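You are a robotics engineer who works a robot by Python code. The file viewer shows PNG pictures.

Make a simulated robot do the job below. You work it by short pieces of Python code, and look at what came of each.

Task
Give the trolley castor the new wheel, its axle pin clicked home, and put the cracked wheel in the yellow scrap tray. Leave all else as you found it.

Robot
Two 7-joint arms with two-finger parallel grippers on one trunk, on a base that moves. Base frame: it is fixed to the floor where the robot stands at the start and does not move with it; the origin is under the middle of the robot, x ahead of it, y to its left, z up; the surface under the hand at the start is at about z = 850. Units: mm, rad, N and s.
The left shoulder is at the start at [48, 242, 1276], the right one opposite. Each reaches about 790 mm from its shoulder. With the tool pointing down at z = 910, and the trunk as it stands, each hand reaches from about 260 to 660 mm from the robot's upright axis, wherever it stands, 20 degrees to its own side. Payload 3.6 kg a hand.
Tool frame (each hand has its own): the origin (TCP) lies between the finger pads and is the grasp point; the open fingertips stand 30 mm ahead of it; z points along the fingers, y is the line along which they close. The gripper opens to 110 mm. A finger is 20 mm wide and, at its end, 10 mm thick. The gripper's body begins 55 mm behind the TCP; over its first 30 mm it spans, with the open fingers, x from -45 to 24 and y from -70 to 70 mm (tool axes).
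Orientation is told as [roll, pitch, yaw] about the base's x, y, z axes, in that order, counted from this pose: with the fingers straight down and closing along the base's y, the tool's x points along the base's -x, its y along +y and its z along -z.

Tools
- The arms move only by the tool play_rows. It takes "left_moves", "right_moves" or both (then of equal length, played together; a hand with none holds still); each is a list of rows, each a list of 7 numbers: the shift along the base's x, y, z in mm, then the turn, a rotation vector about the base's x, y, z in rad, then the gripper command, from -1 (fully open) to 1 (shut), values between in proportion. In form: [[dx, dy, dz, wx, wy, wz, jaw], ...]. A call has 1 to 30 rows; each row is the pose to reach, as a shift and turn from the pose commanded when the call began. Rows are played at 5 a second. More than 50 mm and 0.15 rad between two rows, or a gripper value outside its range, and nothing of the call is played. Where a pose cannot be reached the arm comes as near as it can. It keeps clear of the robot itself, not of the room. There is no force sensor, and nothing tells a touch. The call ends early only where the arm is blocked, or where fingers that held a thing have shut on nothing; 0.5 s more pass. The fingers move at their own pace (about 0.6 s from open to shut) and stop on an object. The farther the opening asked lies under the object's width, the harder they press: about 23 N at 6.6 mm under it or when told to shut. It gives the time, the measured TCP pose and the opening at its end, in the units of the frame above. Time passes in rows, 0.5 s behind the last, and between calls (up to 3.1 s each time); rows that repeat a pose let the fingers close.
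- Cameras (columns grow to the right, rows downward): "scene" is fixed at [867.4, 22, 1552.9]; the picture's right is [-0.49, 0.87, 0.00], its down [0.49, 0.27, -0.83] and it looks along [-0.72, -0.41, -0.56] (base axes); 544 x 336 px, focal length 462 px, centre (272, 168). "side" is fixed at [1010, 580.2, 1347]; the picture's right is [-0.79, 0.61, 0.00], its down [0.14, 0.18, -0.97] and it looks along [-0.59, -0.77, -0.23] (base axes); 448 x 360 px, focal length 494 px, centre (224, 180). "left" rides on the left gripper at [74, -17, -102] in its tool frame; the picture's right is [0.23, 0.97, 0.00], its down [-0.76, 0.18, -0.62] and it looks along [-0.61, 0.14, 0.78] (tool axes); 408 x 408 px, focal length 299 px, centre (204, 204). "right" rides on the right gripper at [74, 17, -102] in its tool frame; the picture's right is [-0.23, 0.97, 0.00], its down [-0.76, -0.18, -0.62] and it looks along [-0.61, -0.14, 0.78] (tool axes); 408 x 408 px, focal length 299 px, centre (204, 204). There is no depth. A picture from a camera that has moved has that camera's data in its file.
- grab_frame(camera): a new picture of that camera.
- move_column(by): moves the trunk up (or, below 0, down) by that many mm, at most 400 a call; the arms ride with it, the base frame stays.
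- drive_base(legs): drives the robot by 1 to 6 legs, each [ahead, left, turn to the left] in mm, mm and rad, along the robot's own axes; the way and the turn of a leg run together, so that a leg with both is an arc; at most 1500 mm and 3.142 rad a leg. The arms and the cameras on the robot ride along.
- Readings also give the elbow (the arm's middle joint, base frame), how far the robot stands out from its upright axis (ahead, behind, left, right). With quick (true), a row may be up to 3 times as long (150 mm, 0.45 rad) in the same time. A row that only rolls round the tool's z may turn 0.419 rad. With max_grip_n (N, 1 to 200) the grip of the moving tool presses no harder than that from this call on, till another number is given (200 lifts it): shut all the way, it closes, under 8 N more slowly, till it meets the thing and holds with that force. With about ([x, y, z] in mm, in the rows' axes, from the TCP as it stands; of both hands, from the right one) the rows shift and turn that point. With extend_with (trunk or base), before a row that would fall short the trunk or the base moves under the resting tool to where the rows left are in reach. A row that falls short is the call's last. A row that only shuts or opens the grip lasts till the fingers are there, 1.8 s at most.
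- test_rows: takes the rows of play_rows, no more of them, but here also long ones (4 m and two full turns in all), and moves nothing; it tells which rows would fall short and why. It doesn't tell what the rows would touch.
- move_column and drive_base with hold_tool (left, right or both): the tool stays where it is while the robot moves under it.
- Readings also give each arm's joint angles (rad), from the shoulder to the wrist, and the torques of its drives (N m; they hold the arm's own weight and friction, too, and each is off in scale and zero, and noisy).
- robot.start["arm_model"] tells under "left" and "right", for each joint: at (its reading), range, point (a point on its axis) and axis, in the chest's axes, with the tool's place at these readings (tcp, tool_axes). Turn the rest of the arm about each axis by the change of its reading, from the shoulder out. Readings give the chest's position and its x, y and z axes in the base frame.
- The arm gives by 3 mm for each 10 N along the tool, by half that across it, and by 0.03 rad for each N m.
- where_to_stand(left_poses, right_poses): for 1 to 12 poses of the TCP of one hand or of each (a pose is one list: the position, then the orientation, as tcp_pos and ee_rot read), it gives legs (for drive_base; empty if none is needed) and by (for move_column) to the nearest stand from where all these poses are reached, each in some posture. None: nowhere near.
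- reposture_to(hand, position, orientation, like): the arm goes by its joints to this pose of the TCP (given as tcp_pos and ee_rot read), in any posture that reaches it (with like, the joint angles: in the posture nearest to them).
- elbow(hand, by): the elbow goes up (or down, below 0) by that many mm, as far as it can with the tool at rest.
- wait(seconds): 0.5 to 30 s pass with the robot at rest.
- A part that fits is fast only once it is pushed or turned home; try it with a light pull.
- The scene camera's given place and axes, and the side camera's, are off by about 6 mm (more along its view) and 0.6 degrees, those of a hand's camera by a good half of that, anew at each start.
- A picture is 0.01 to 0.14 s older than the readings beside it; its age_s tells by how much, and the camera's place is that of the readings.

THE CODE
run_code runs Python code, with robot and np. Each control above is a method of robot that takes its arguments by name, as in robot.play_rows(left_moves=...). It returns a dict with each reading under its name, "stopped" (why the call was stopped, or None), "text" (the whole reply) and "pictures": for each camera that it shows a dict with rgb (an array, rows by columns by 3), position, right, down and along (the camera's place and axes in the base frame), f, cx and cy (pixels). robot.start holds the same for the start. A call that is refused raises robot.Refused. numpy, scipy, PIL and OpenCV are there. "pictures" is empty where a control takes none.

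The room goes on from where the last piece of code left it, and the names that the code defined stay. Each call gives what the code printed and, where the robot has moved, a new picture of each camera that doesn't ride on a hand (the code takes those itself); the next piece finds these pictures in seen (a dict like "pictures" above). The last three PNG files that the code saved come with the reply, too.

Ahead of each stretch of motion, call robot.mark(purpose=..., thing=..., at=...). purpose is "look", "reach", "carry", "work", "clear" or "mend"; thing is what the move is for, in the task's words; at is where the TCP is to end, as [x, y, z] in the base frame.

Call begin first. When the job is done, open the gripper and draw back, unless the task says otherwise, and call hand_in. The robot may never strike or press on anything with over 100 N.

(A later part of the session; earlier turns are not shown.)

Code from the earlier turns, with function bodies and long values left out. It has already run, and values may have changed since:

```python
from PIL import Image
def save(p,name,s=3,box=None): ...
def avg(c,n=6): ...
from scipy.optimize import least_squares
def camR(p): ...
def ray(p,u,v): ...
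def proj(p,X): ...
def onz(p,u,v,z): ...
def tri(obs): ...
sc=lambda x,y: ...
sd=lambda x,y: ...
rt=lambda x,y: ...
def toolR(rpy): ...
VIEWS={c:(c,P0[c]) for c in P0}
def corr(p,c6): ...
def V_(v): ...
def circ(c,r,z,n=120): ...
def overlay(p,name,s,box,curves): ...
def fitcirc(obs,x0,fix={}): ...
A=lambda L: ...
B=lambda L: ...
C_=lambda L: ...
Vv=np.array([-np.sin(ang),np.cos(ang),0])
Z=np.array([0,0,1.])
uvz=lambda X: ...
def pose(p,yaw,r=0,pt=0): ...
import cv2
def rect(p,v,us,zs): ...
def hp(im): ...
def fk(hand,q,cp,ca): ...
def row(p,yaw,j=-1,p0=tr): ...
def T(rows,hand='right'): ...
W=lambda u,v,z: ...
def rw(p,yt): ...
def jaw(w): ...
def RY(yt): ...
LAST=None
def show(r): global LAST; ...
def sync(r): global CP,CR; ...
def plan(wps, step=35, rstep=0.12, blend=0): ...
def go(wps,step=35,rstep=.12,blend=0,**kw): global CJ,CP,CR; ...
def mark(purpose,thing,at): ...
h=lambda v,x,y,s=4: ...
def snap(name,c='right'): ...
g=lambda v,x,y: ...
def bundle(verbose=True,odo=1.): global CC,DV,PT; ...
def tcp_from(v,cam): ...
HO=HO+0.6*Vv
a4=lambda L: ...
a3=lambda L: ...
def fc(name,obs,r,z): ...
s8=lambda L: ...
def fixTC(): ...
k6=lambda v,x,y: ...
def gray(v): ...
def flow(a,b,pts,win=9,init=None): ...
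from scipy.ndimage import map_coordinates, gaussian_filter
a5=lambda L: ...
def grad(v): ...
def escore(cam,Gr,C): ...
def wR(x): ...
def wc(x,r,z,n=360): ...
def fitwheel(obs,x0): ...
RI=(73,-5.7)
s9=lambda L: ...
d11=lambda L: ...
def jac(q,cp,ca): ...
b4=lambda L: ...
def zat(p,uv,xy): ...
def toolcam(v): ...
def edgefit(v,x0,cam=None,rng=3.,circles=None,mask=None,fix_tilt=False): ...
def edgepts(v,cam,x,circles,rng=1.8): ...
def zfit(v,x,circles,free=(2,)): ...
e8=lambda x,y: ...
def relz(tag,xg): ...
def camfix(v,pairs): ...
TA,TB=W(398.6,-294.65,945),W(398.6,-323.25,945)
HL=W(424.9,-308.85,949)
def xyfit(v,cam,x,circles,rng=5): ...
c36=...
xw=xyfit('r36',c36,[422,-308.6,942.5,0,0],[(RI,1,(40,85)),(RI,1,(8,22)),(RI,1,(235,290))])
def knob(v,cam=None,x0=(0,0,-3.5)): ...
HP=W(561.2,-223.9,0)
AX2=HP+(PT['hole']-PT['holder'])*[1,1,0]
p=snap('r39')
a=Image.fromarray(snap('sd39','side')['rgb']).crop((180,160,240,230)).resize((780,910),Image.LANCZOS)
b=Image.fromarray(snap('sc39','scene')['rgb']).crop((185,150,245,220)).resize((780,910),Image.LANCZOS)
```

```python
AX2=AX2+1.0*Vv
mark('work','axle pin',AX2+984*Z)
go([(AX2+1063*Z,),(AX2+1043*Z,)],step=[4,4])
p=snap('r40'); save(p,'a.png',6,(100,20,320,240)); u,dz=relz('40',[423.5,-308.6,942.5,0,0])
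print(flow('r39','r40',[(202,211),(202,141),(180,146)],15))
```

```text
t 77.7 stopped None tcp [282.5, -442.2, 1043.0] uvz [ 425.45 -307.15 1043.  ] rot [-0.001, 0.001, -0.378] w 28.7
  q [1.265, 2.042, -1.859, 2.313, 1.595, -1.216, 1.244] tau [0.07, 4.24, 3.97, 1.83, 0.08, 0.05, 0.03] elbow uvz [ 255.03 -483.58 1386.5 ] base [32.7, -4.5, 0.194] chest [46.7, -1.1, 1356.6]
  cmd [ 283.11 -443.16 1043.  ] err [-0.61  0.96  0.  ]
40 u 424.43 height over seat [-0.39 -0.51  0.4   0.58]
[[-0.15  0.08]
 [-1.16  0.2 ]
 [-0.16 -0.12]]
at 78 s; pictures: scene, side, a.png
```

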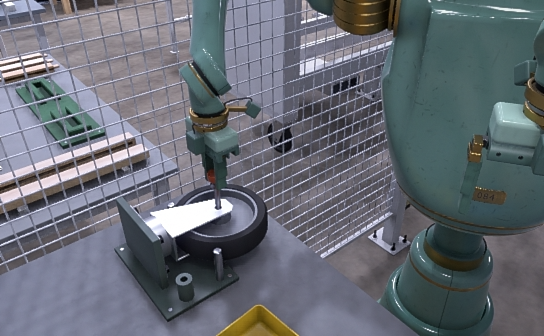

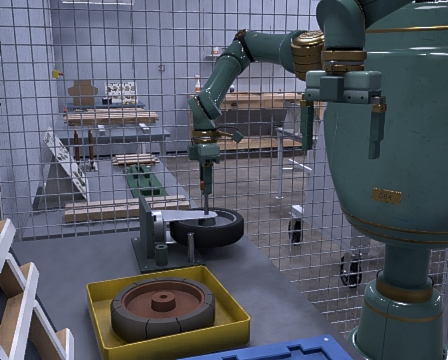

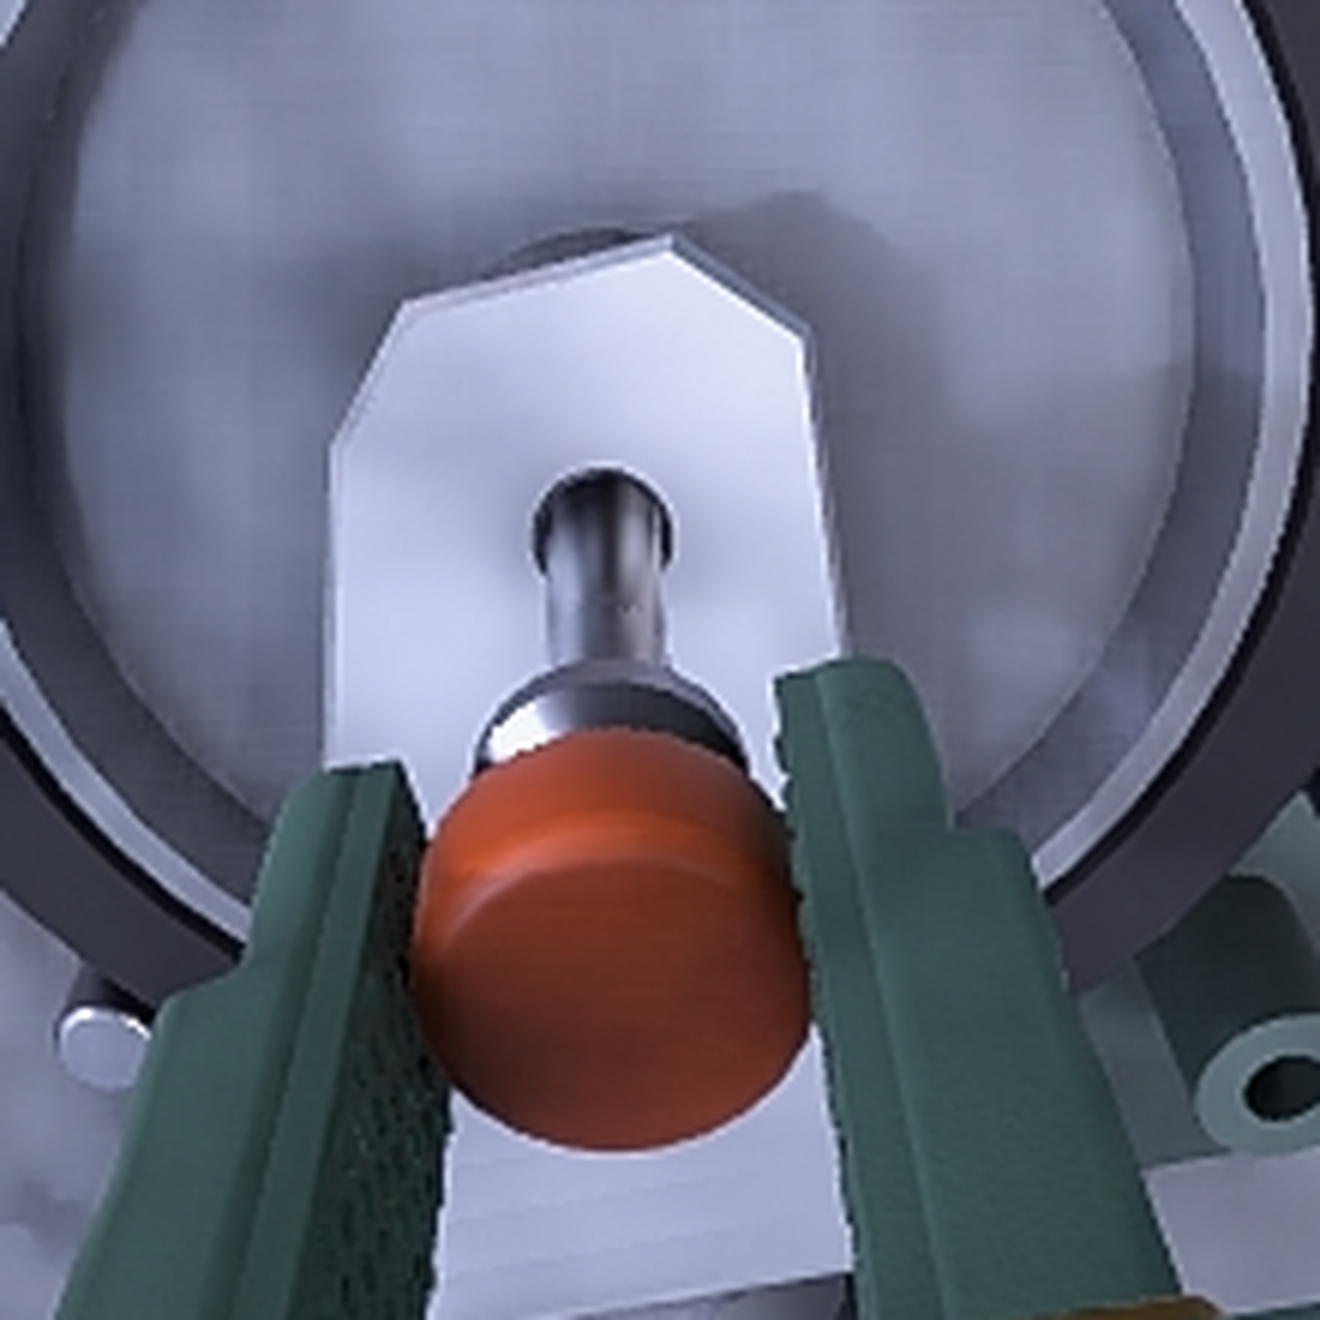

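```python
AX2=AX2-0.8*Vv
go([(AX2+1036*Z,),(AX2+1008*Z,),(AX2+992*Z,)],step=[7,10,4])
p=snap('r41'); save(p,'a.png',6,(100,20,320,240))
print(flow('r39','r41',[(202,211),(202,141),(180,146)],15))
save(VIEWS['r3'][1],'b.png',6,(100,20,320,240))
a=Image.fromarray(snap('sd41','side')['rgb']).crop((180,175,240,235)).resize((780,780),Image.LANCZOS); b=Image.fromarray(VIEWS['sd3'][1]['rgb']).crop((180,175,240,235)).resize((780,780),Image.LANCZOS)
Image.fromarray(np.hstack([a,b])).save('c.png')
```

```text
t 79.9 stopped None tcp [283.0, -444.2, 992.4] uvz [ 426.65 -308.83  992.4 ] rot [0.0, 0.001, -0.378] w 28.7
  q [1.285, 1.93, -2.046, 2.215, 1.417, -1.047, 1.267] tau [-0.21, 4.58, 3.69, 1.27, -0.19, -0.4, -0.03] elbow uvz [ 283.39 -475.9  1371.7 ] base [32.6, -4.5, 0.194] chest [46.9, -1.9, 1358.1]
  cmd [ 282.82 -443.9   992.  ] err [ 0.18 -0.3   0.4 ]
[[ 0.35  0.12]
 [-1.87 -3.64]
 [-1.8  -0.27]]
at 80 s; pictures: scene, side, a.png, b.png, c.png
```

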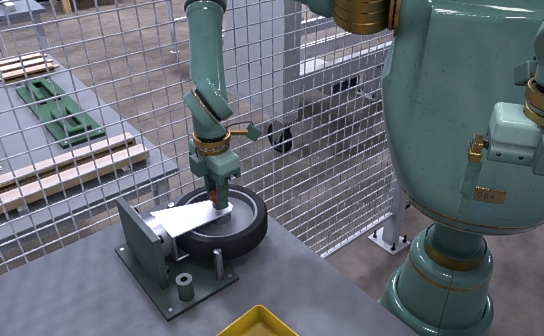

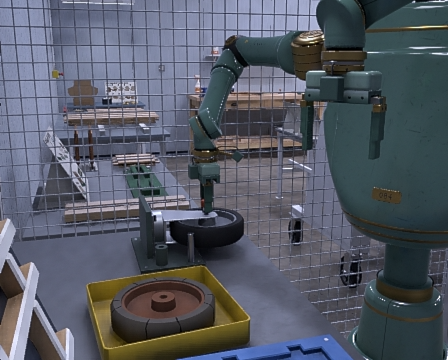

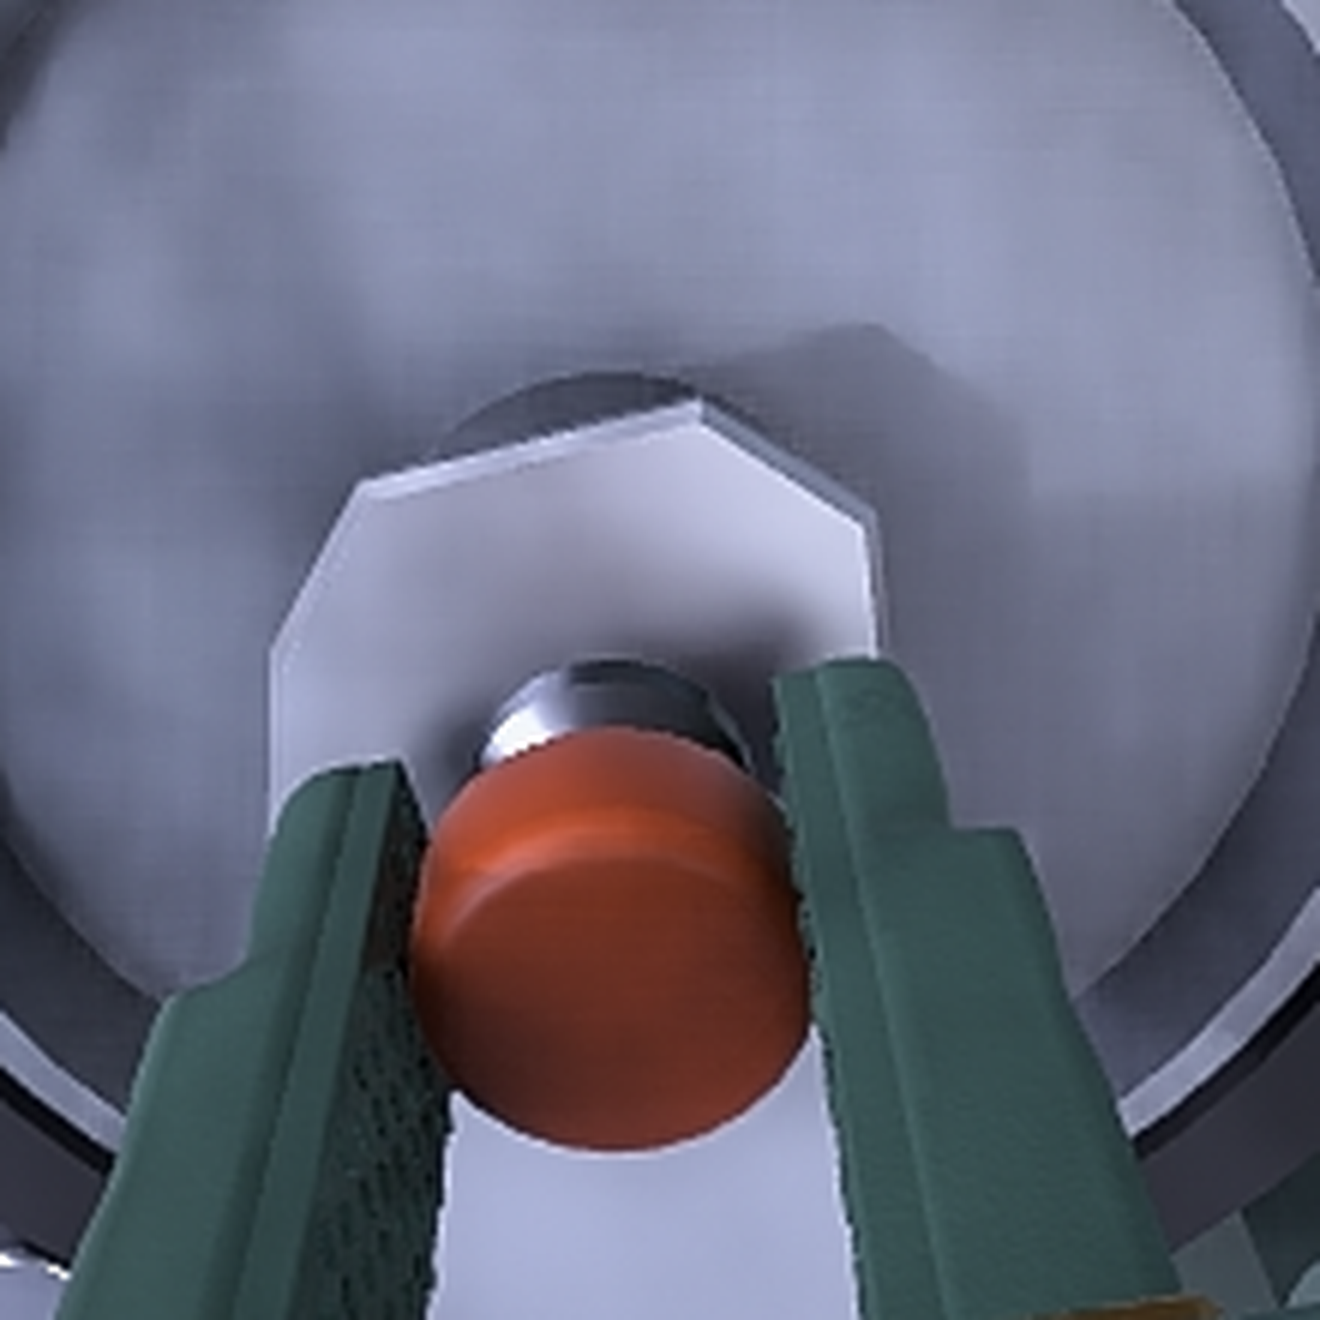

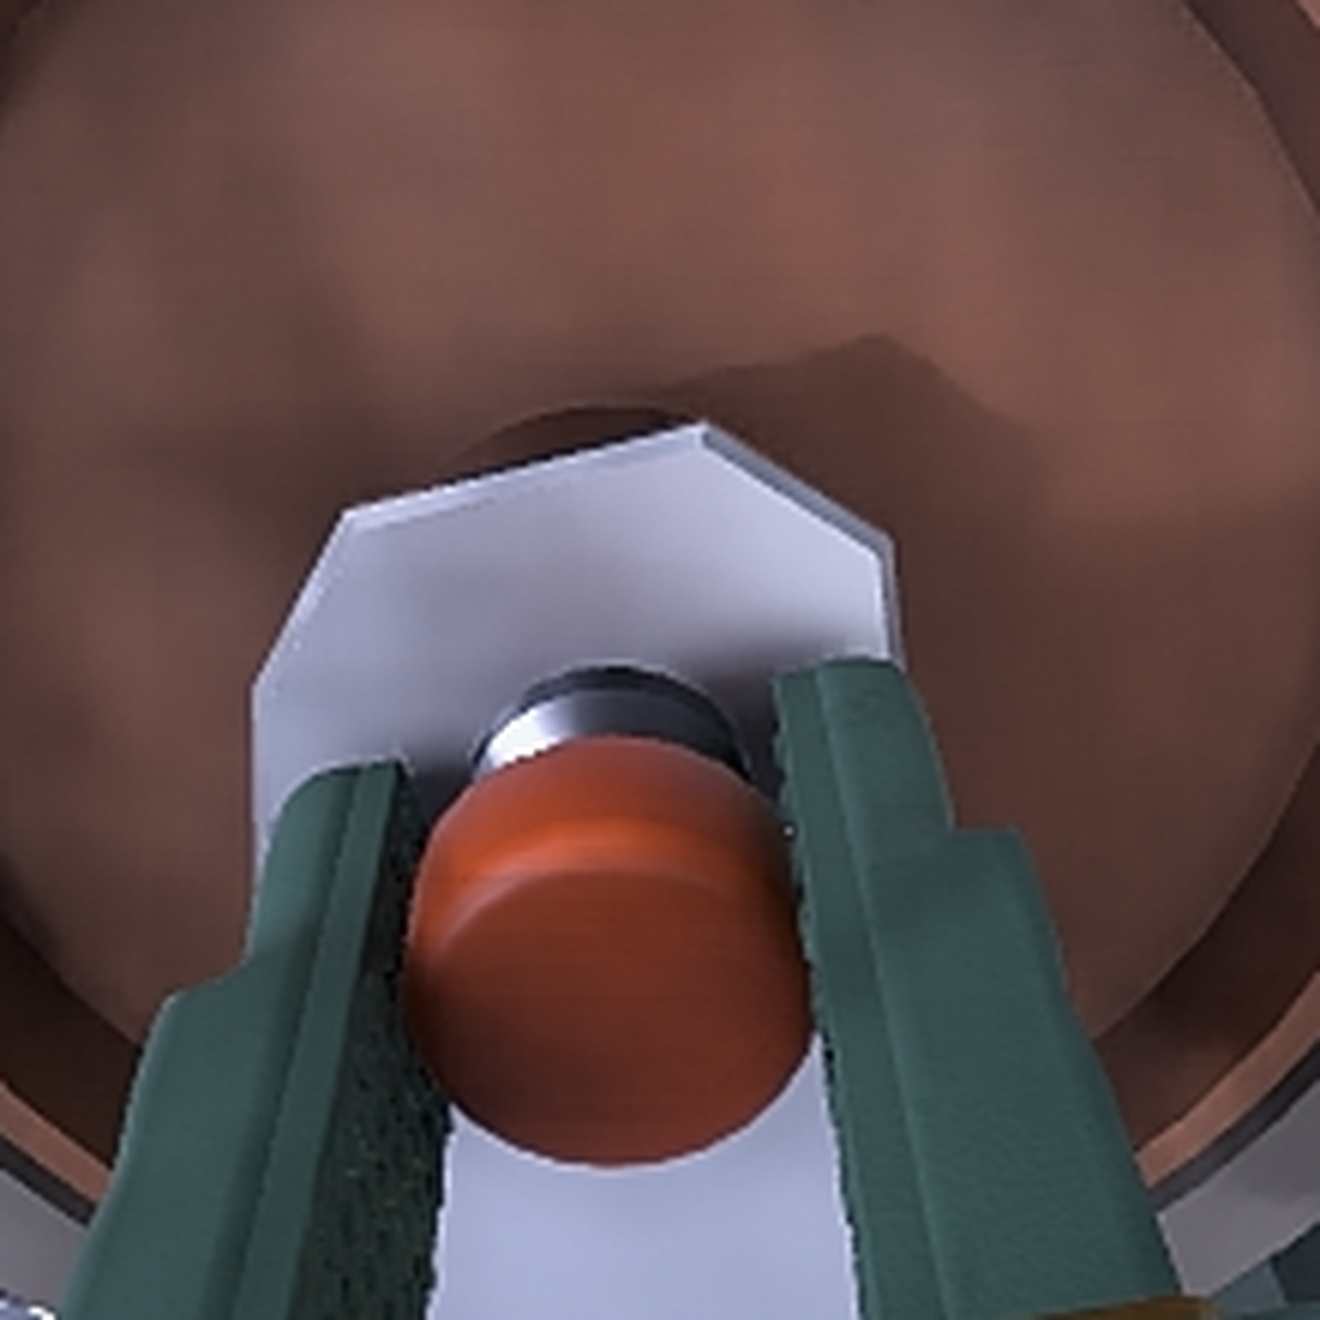

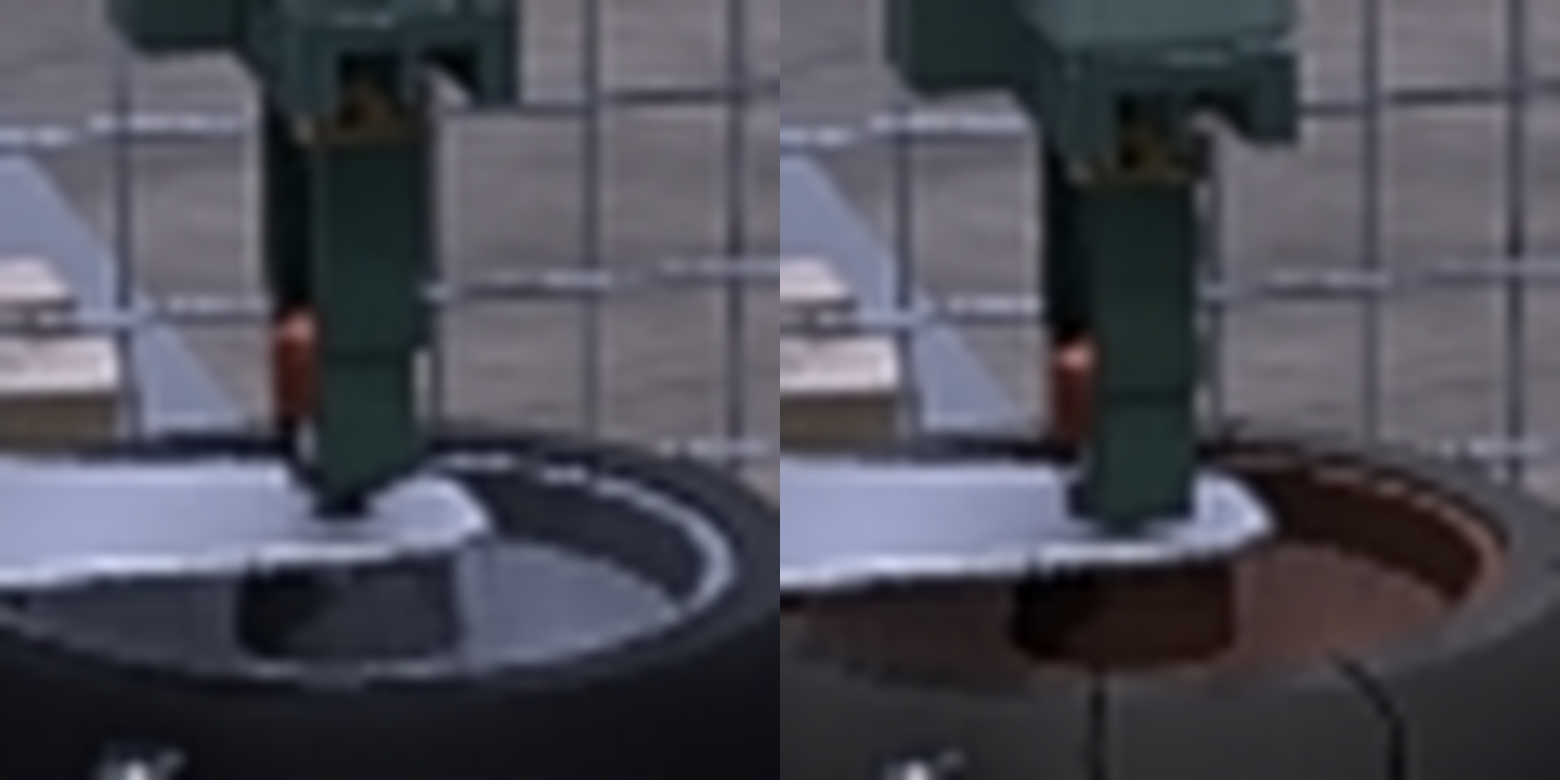

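```python
AX2=AX2-0.3*Vv
mark('work','axle pin',AX2+985*Z)
go([(AX2+977*Z,)],step=3)
p=snap('r42'); save(p,'a.png',6,(100,20,320,240))
print(flow('r39','r42',[(202,211),(202,141)],15))
def cmp(tag,name):
    a=Image.fromarray(snap('sd'+tag,'side')['rgb']).crop((180,175,240,235)).resize((780,780),Image.LANCZOS); b=Image.fromarray(VIEWS['sd3'][1]['rgb']).crop((180,175,240,235)).resize((780,780),Image.LANCZOS)
    Image.fromarray(np.hstack([a,b])).save(name); snap('sc'+tag,'scene')
def redc(v,box):
    im=VIEWS[v][1]['rgb'].astype(float)[box[1]:box[3],box[0]:box[2]];w=np.clip(im[...,0]-im[...,2]-12,0,None);yy,xx=np.mgrid[box[1]:box[3],box[0]:box[2]]
    return np.array([(w*xx).sum(),(w*yy).sum()])/w.sum()
cmp('42','b.png')
for v in('sd3','sd41','sd42'): print(v,redc(v,(198,194,207,211)))
print('plate vs first grip',flow('r3','r42',[(217,92),(158,107),(247,111)],15),'knob',flow('r3','r42',[(202,213)],15))
```

```text
t 81.4 stopped None tcp [282.8, -444.2, 983.7] uvz [ 426.46 -308.9   983.7 ] rot [-0.004, 0.0, -0.378] w 28.7
  q [1.278, 1.901, -2.07, 2.194, 1.384, -1.016, 1.283] tau [-2.03, 1.94, 0.47, 0.96, 0.08, 0.57, -0.04] elbow uvz [ 293.93 -473.98 1369.9 ] base [32.6, -4.5, 0.194] chest [45.8, -0.3, 1358.1]
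  cmd [ 282.7  -444.18  977.  ] err [ 0.1  -0.02  6.7 ]
[[ 0.37  4.03]
 [-2.32 -0.85]]
sd3 [202.02 203.66]
sd41 [202.16 201.99]
sd42 [202.13 203.72]
plate vs first grip [[0.53 1.26]
 [0.44 0.79]
 [0.75 1.04]] knob [[0.14 1.35]]
at 81 s; pictures: scene, side, a.png, b.png
```

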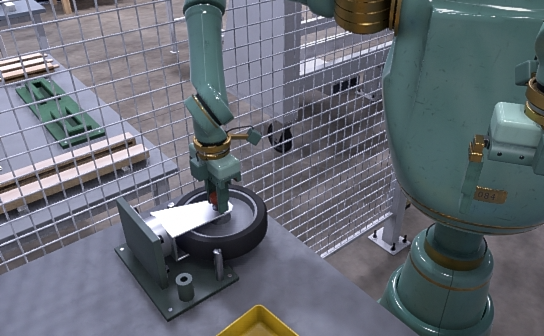

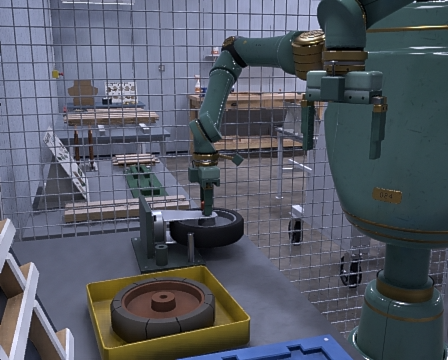

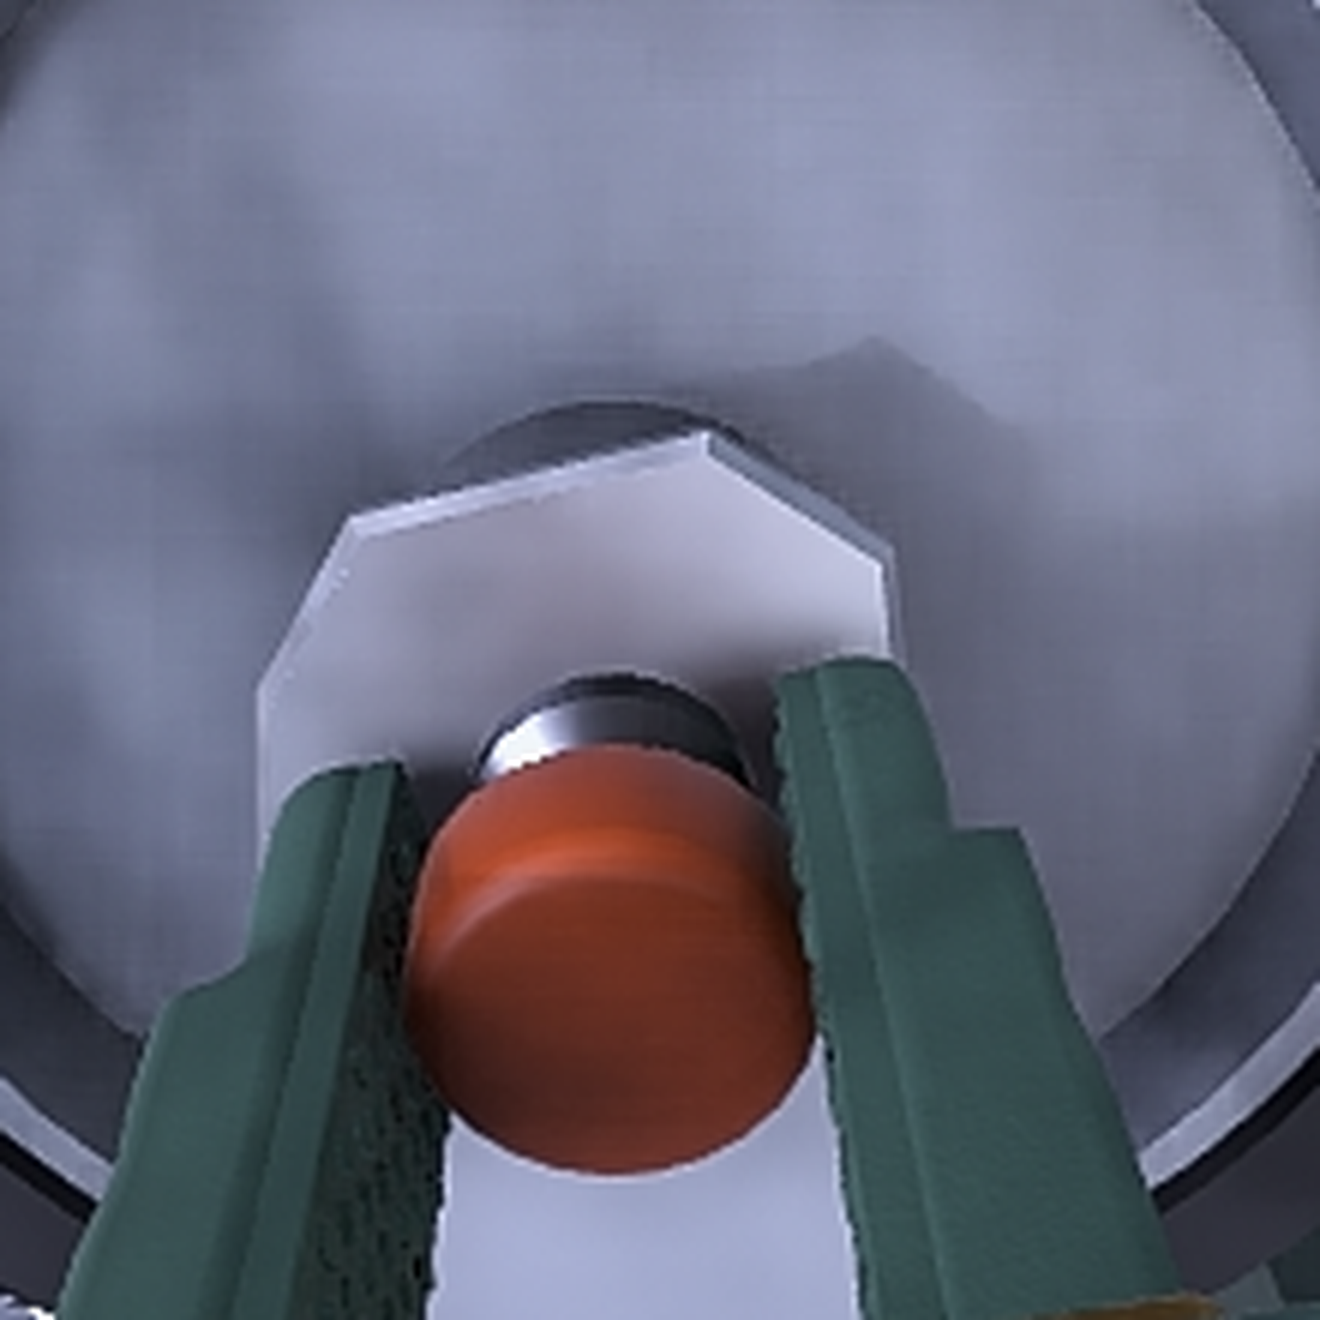

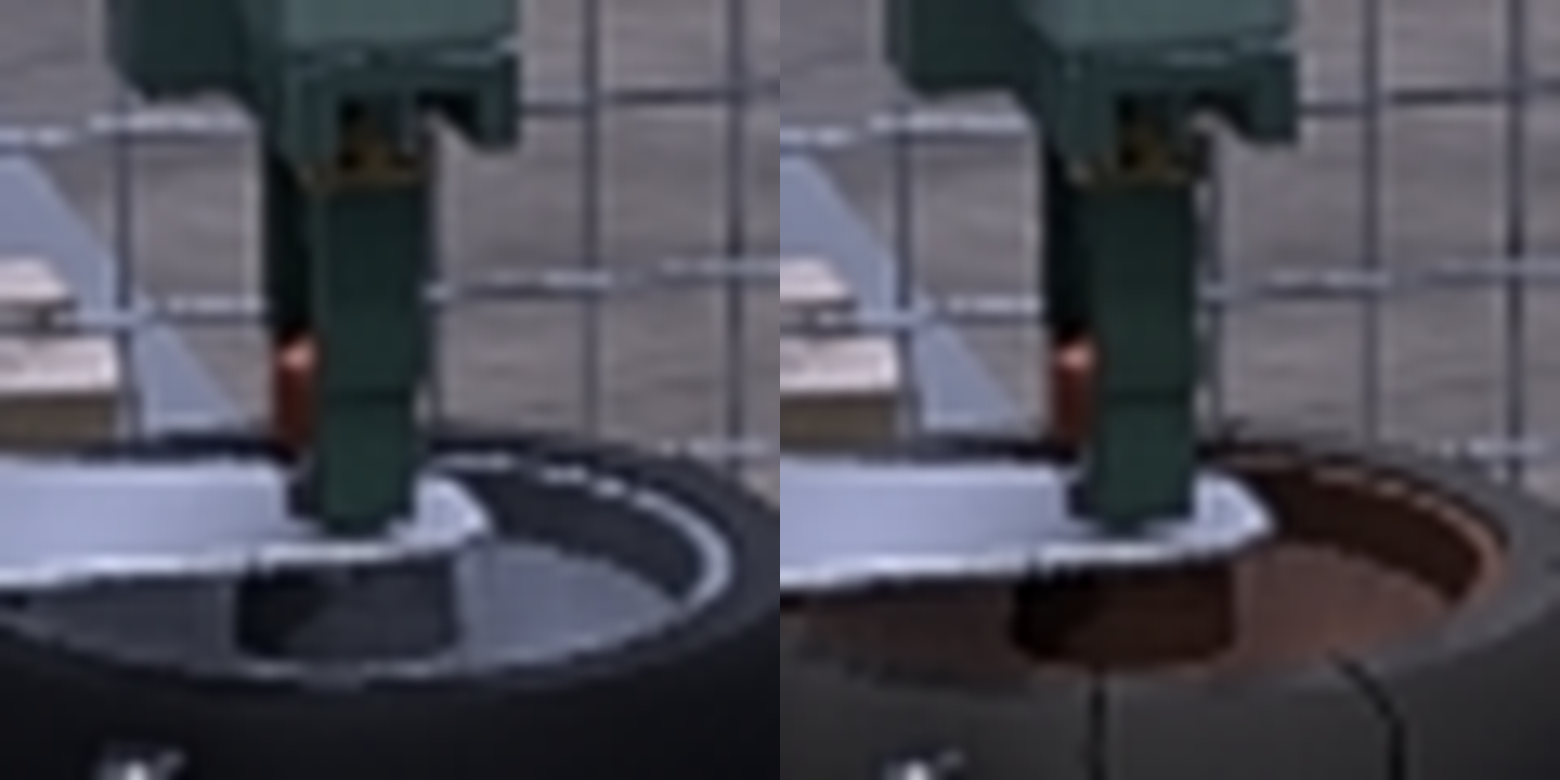

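```python
mark('work','axle pin',AX2+984*Z)
go([(AX2+982*Z,),(AX2+985*Z,)],step=[3,1.5])
p=snap('r43'); save(p,'a.png',6,(100,20,320,240)); cmp('43','b.png')
for v in('sd3','sd42','sd43'): print(v,redc(v,(198,194,207,211)))
print('plate',flow('r42','r43',[(217,93),(158,108),(247,112)],15),'knob',flow('r42','r43',[(202,214)],15))
print('hand in side',flow('sd42','sd43',[(208,186),(198,180)],9))
```

```text
t 82.7 stopped None tcp [282.8, -444.3, 983.7] uvz [ 426.5  -308.99  983.7 ] rot [-0.001, 0.006, -0.378] w 28.6
  q [1.3, 1.913, -2.079, 2.201, 1.398, -1.037, 1.278] tau [1.26, 4.91, 6.13, 1.38, -0.32, -0.44, -0.01] elbow uvz [ 287.95 -474.09 1365.6 ] base [32.7, -4.5, 0.194] chest [47.5, -1.9, 1356.2]
  cmd [ 282.7  -444.18  985.  ] err [ 0.1  -0.12 -1.3 ]
sd3 [202.02 203.66]
sd42 [202.13 203.72]
sd43 [202.15 203.64]
plate [[0.   0.11]
 [0.2  0.08]
 [0.02 0.06]] knob [[0.19 0.  ]]
hand in side [[-0.17 -0.16]
 [ 0.06  0.05]]
at 83 s; pictures: scene, side, a.png, b.png
```

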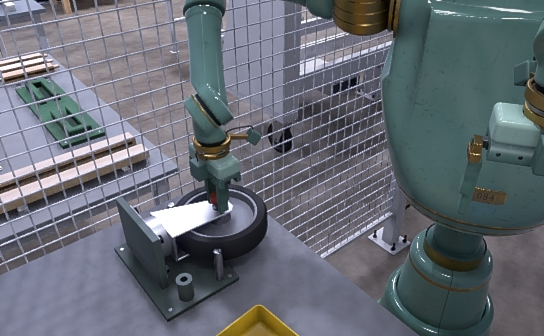

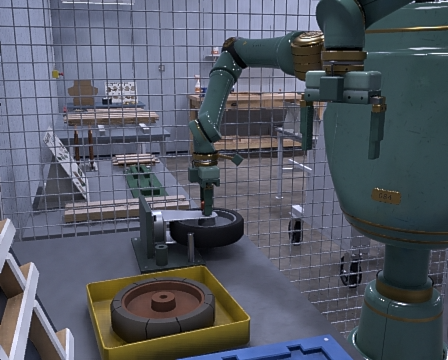

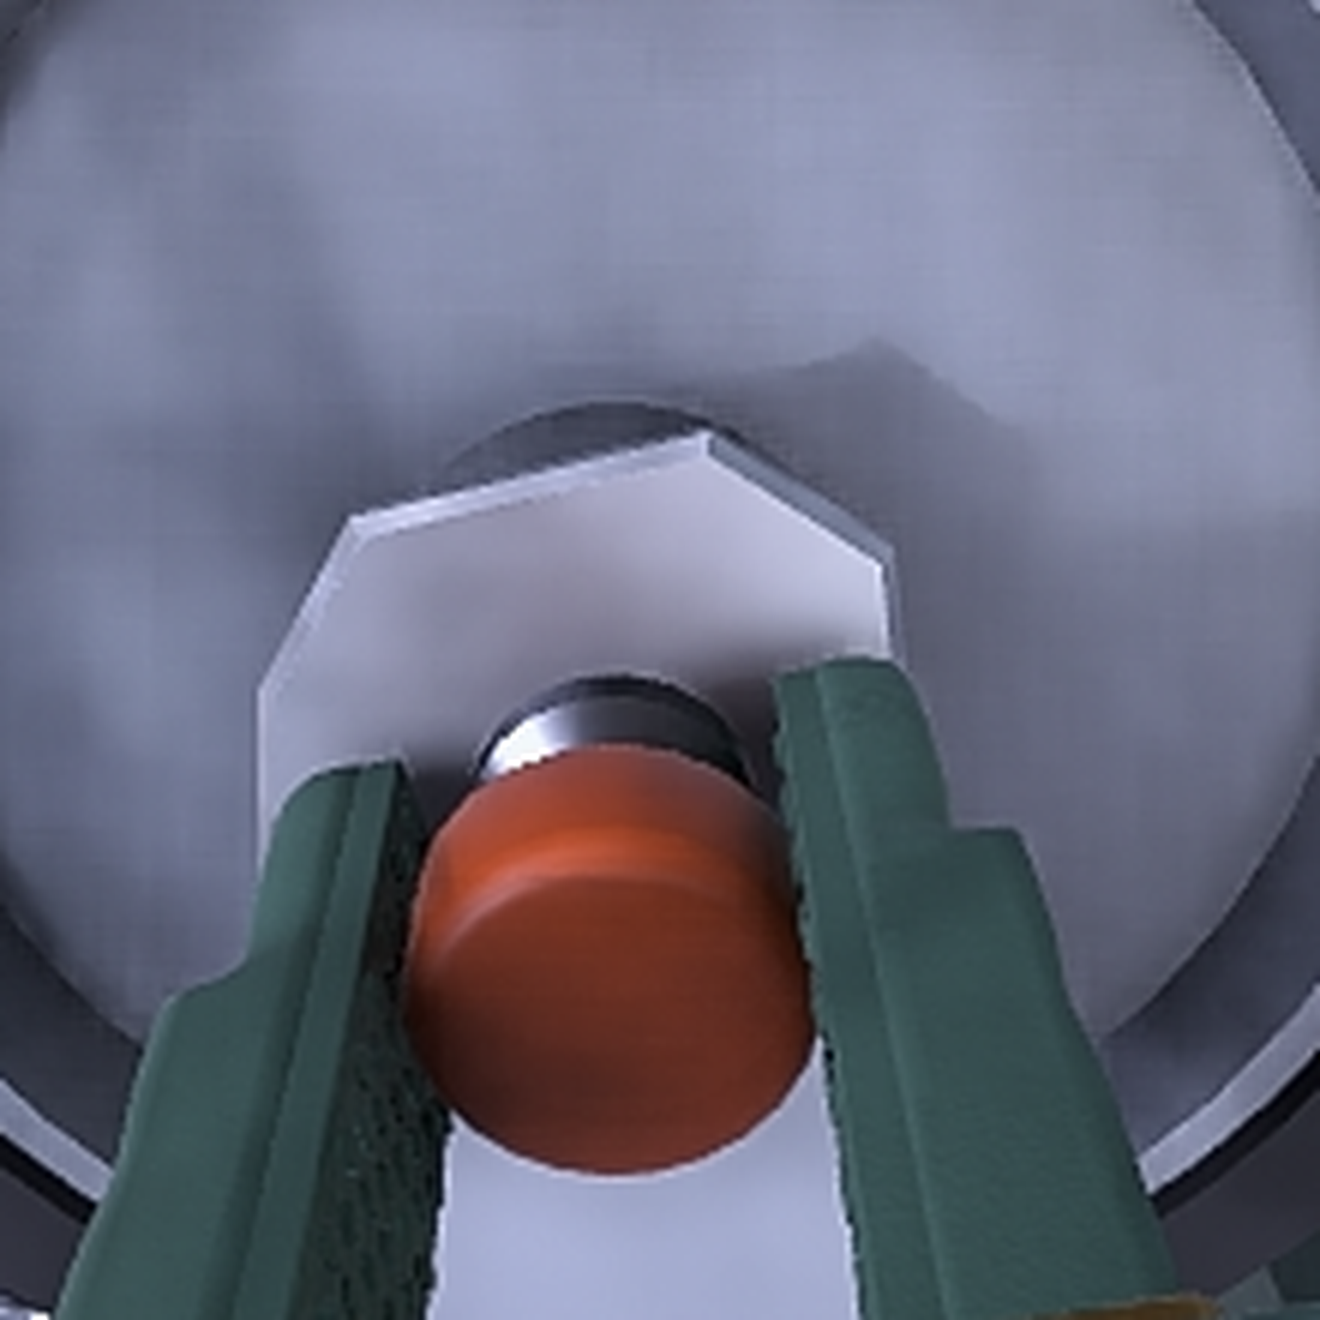

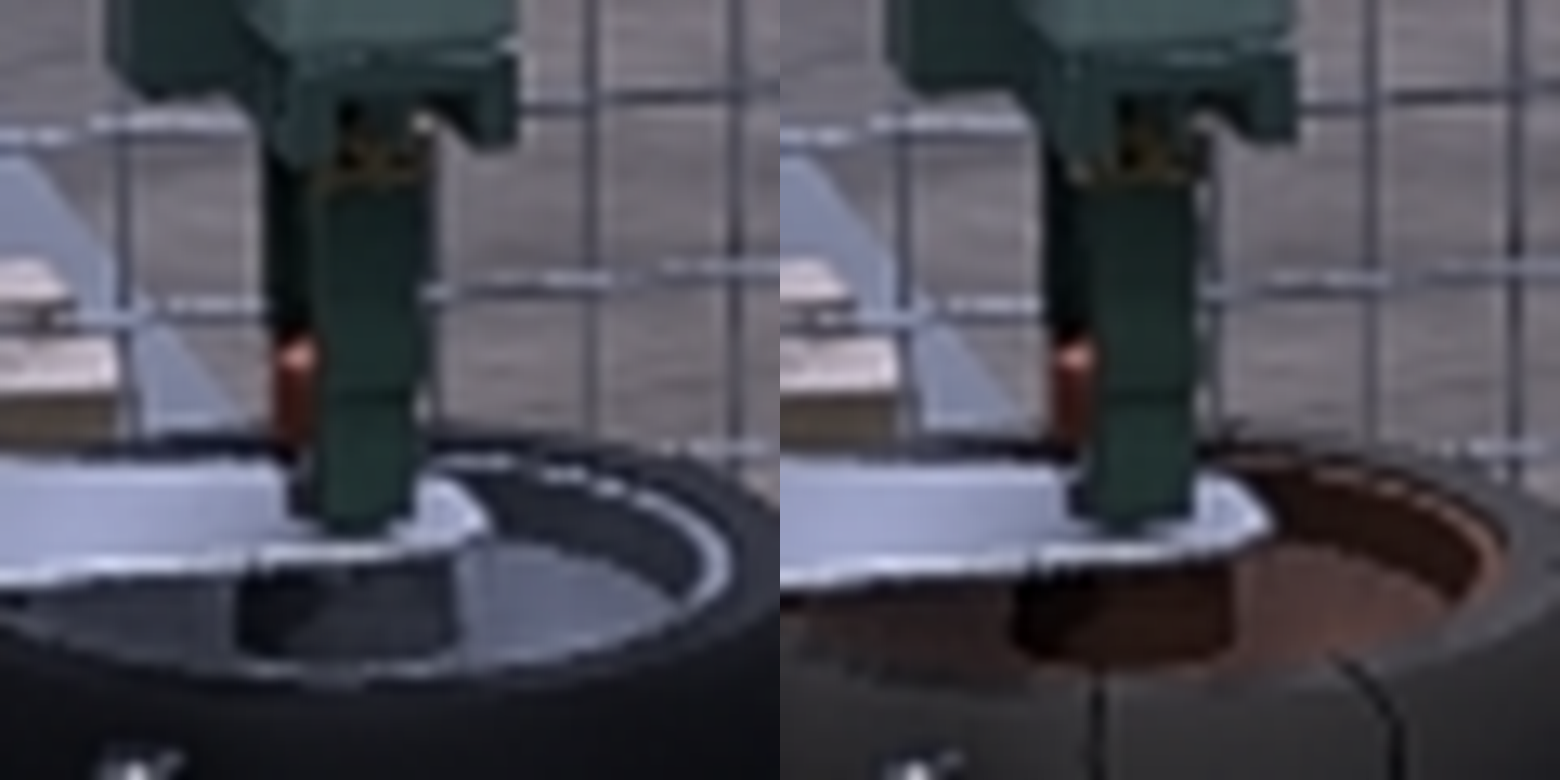

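```python
J=jac(LAST['right_joint angles'],np.array(LAST['chest position']),LAST['chest axes']);Pk=np.array(LAST['right_tcp_pos'])-12*Z
A_=np.array([np.r_[uvz(np.cross(a,Pk-pt))/1000,uvz(a)[:2]] for pt,a,_ in J]);print(A_)
sg=np.array([.8,.8,.6,.6,.1,.1,.05]);t0=np.array([-0.21,4.58,3.69,1.27,-.19,-.4,-.03])
for t in ([-2.03,1.94,0.47,0.96,.08,.57,-.04],LAST['right_joint torques']):
    M=np.vstack([A_/sg[:,None],np.c_[np.zeros((2,3)),np.eye(2)/.15]]);f_=np.linalg.lstsq(M,np.r_[(np.array(t)-t0)/sg,0,0],rcond=None)[0];print(f_,np.sqrt(np.diag(np.linalg.inv(M.T@M))))
```

```text
[[ 0.32  0.21  0.12  0.54 -0.84]
 [-0.06 -0.32  0.07 -0.26 -0.17]
 [ 0.38  0.12  0.19  0.24 -0.96]
 [-0.21  0.36  0.08  0.68  0.24]
 [-0.13  0.08 -0.    0.42  0.65]
 [ 0.05  0.17 -0.    0.83 -0.25]
 [ 0.   -0.    0.   -0.01 -0.  ]]
[  1.26   4.97 -22.64   0.05  -0.02] [0.92 0.82 2.81 0.14 0.14]
[ 1.08 -0.41  9.82 -0.    0.03] [0.92 0.82 2.81 0.14 0.14]
at 83 s; pictures: none, as the robot has not moved
```

```python
END=W(470,-290,1125)
mark('clear','axle pin',END)
go([(AX2+982.5*Z,None,jaw(56))])
snap('r44')
go([(AX2+1035*Z,None,jaw(80)),(END,None,-1)],step=[20,34],blend=.6)
p=snap('r45'); save(p,'a.png',3); snap('sd45','side'); snap('sc45','scene')
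print('knob side',redc('side',(198,196,215,211)),redc('sd45',(198,196,215,211)))
print(flow('side','sd45',[(206,202)],9),flow('scene','sc45',[(217,195)],11))
a=Image.fromarray(VIEWS['sd45'][1]['rgb']).crop((165,190,250,260)).resize((850,700),Image.LANCZOS); b=Image.fromarray(VIEWS['side'][1]['rgb']).crop((165,190,250,260)).resize((850,700),Image.LANCZOS)
Image.fromarray(np.hstack([a,b])).save('b.png'); save(VIEWS['sd45'][1],'c.png',5,(0,150,340,360))
```

```text
t 83.4 stopped None tcp [282.9, -444.4, 983.0] uvz [ 426.63 -309.05  983.  ] rot [-0.003, 0.004, -0.379] w 55.8
  q [1.3, 1.911, -2.079, 2.196, 1.398, -1.031, 1.272] tau [0.09, 4.07, 3.43, 1.75, -0.04, 0.09, -0.02] elbow uvz [ 287.95 -474.09 1365.6 ] base [32.7, -4.6, 0.194] chest [47.0, -1.6, 1356.4]
  cmd [ 282.7  -444.18  982.5 ] err [ 0.2  -0.22  0.5 ]
t 85.1 stopped None tcp [330.5, -442.4, 1127.5] uvz [ 470.15 -289.67 1127.5 ] rot [0.002, -0.003, -0.377] w 109.8
  q [1.292, 2.023, -1.518, 2.29, 1.972, -1.552, 1.307] tau [0.25, 3.64, 5.19, 0.47, 0.01, -0.07, 0.01] elbow uvz [ 263.1  -478.44 1390.1 ] base [32.6, -4.5, 0.194] chest [46.6, -0.8, 1359.3]
  cmd [ 330.24 -442.65 1125.  ] err [0.26 0.25 2.5 ]
knob side [205.85 204.6 ] [205.93 204.46]
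[[ 0.08 -0.07]] [[-0.06 -0.37]]
at 85 s; pictures: scene, side, a.png, b.png, c.png
```

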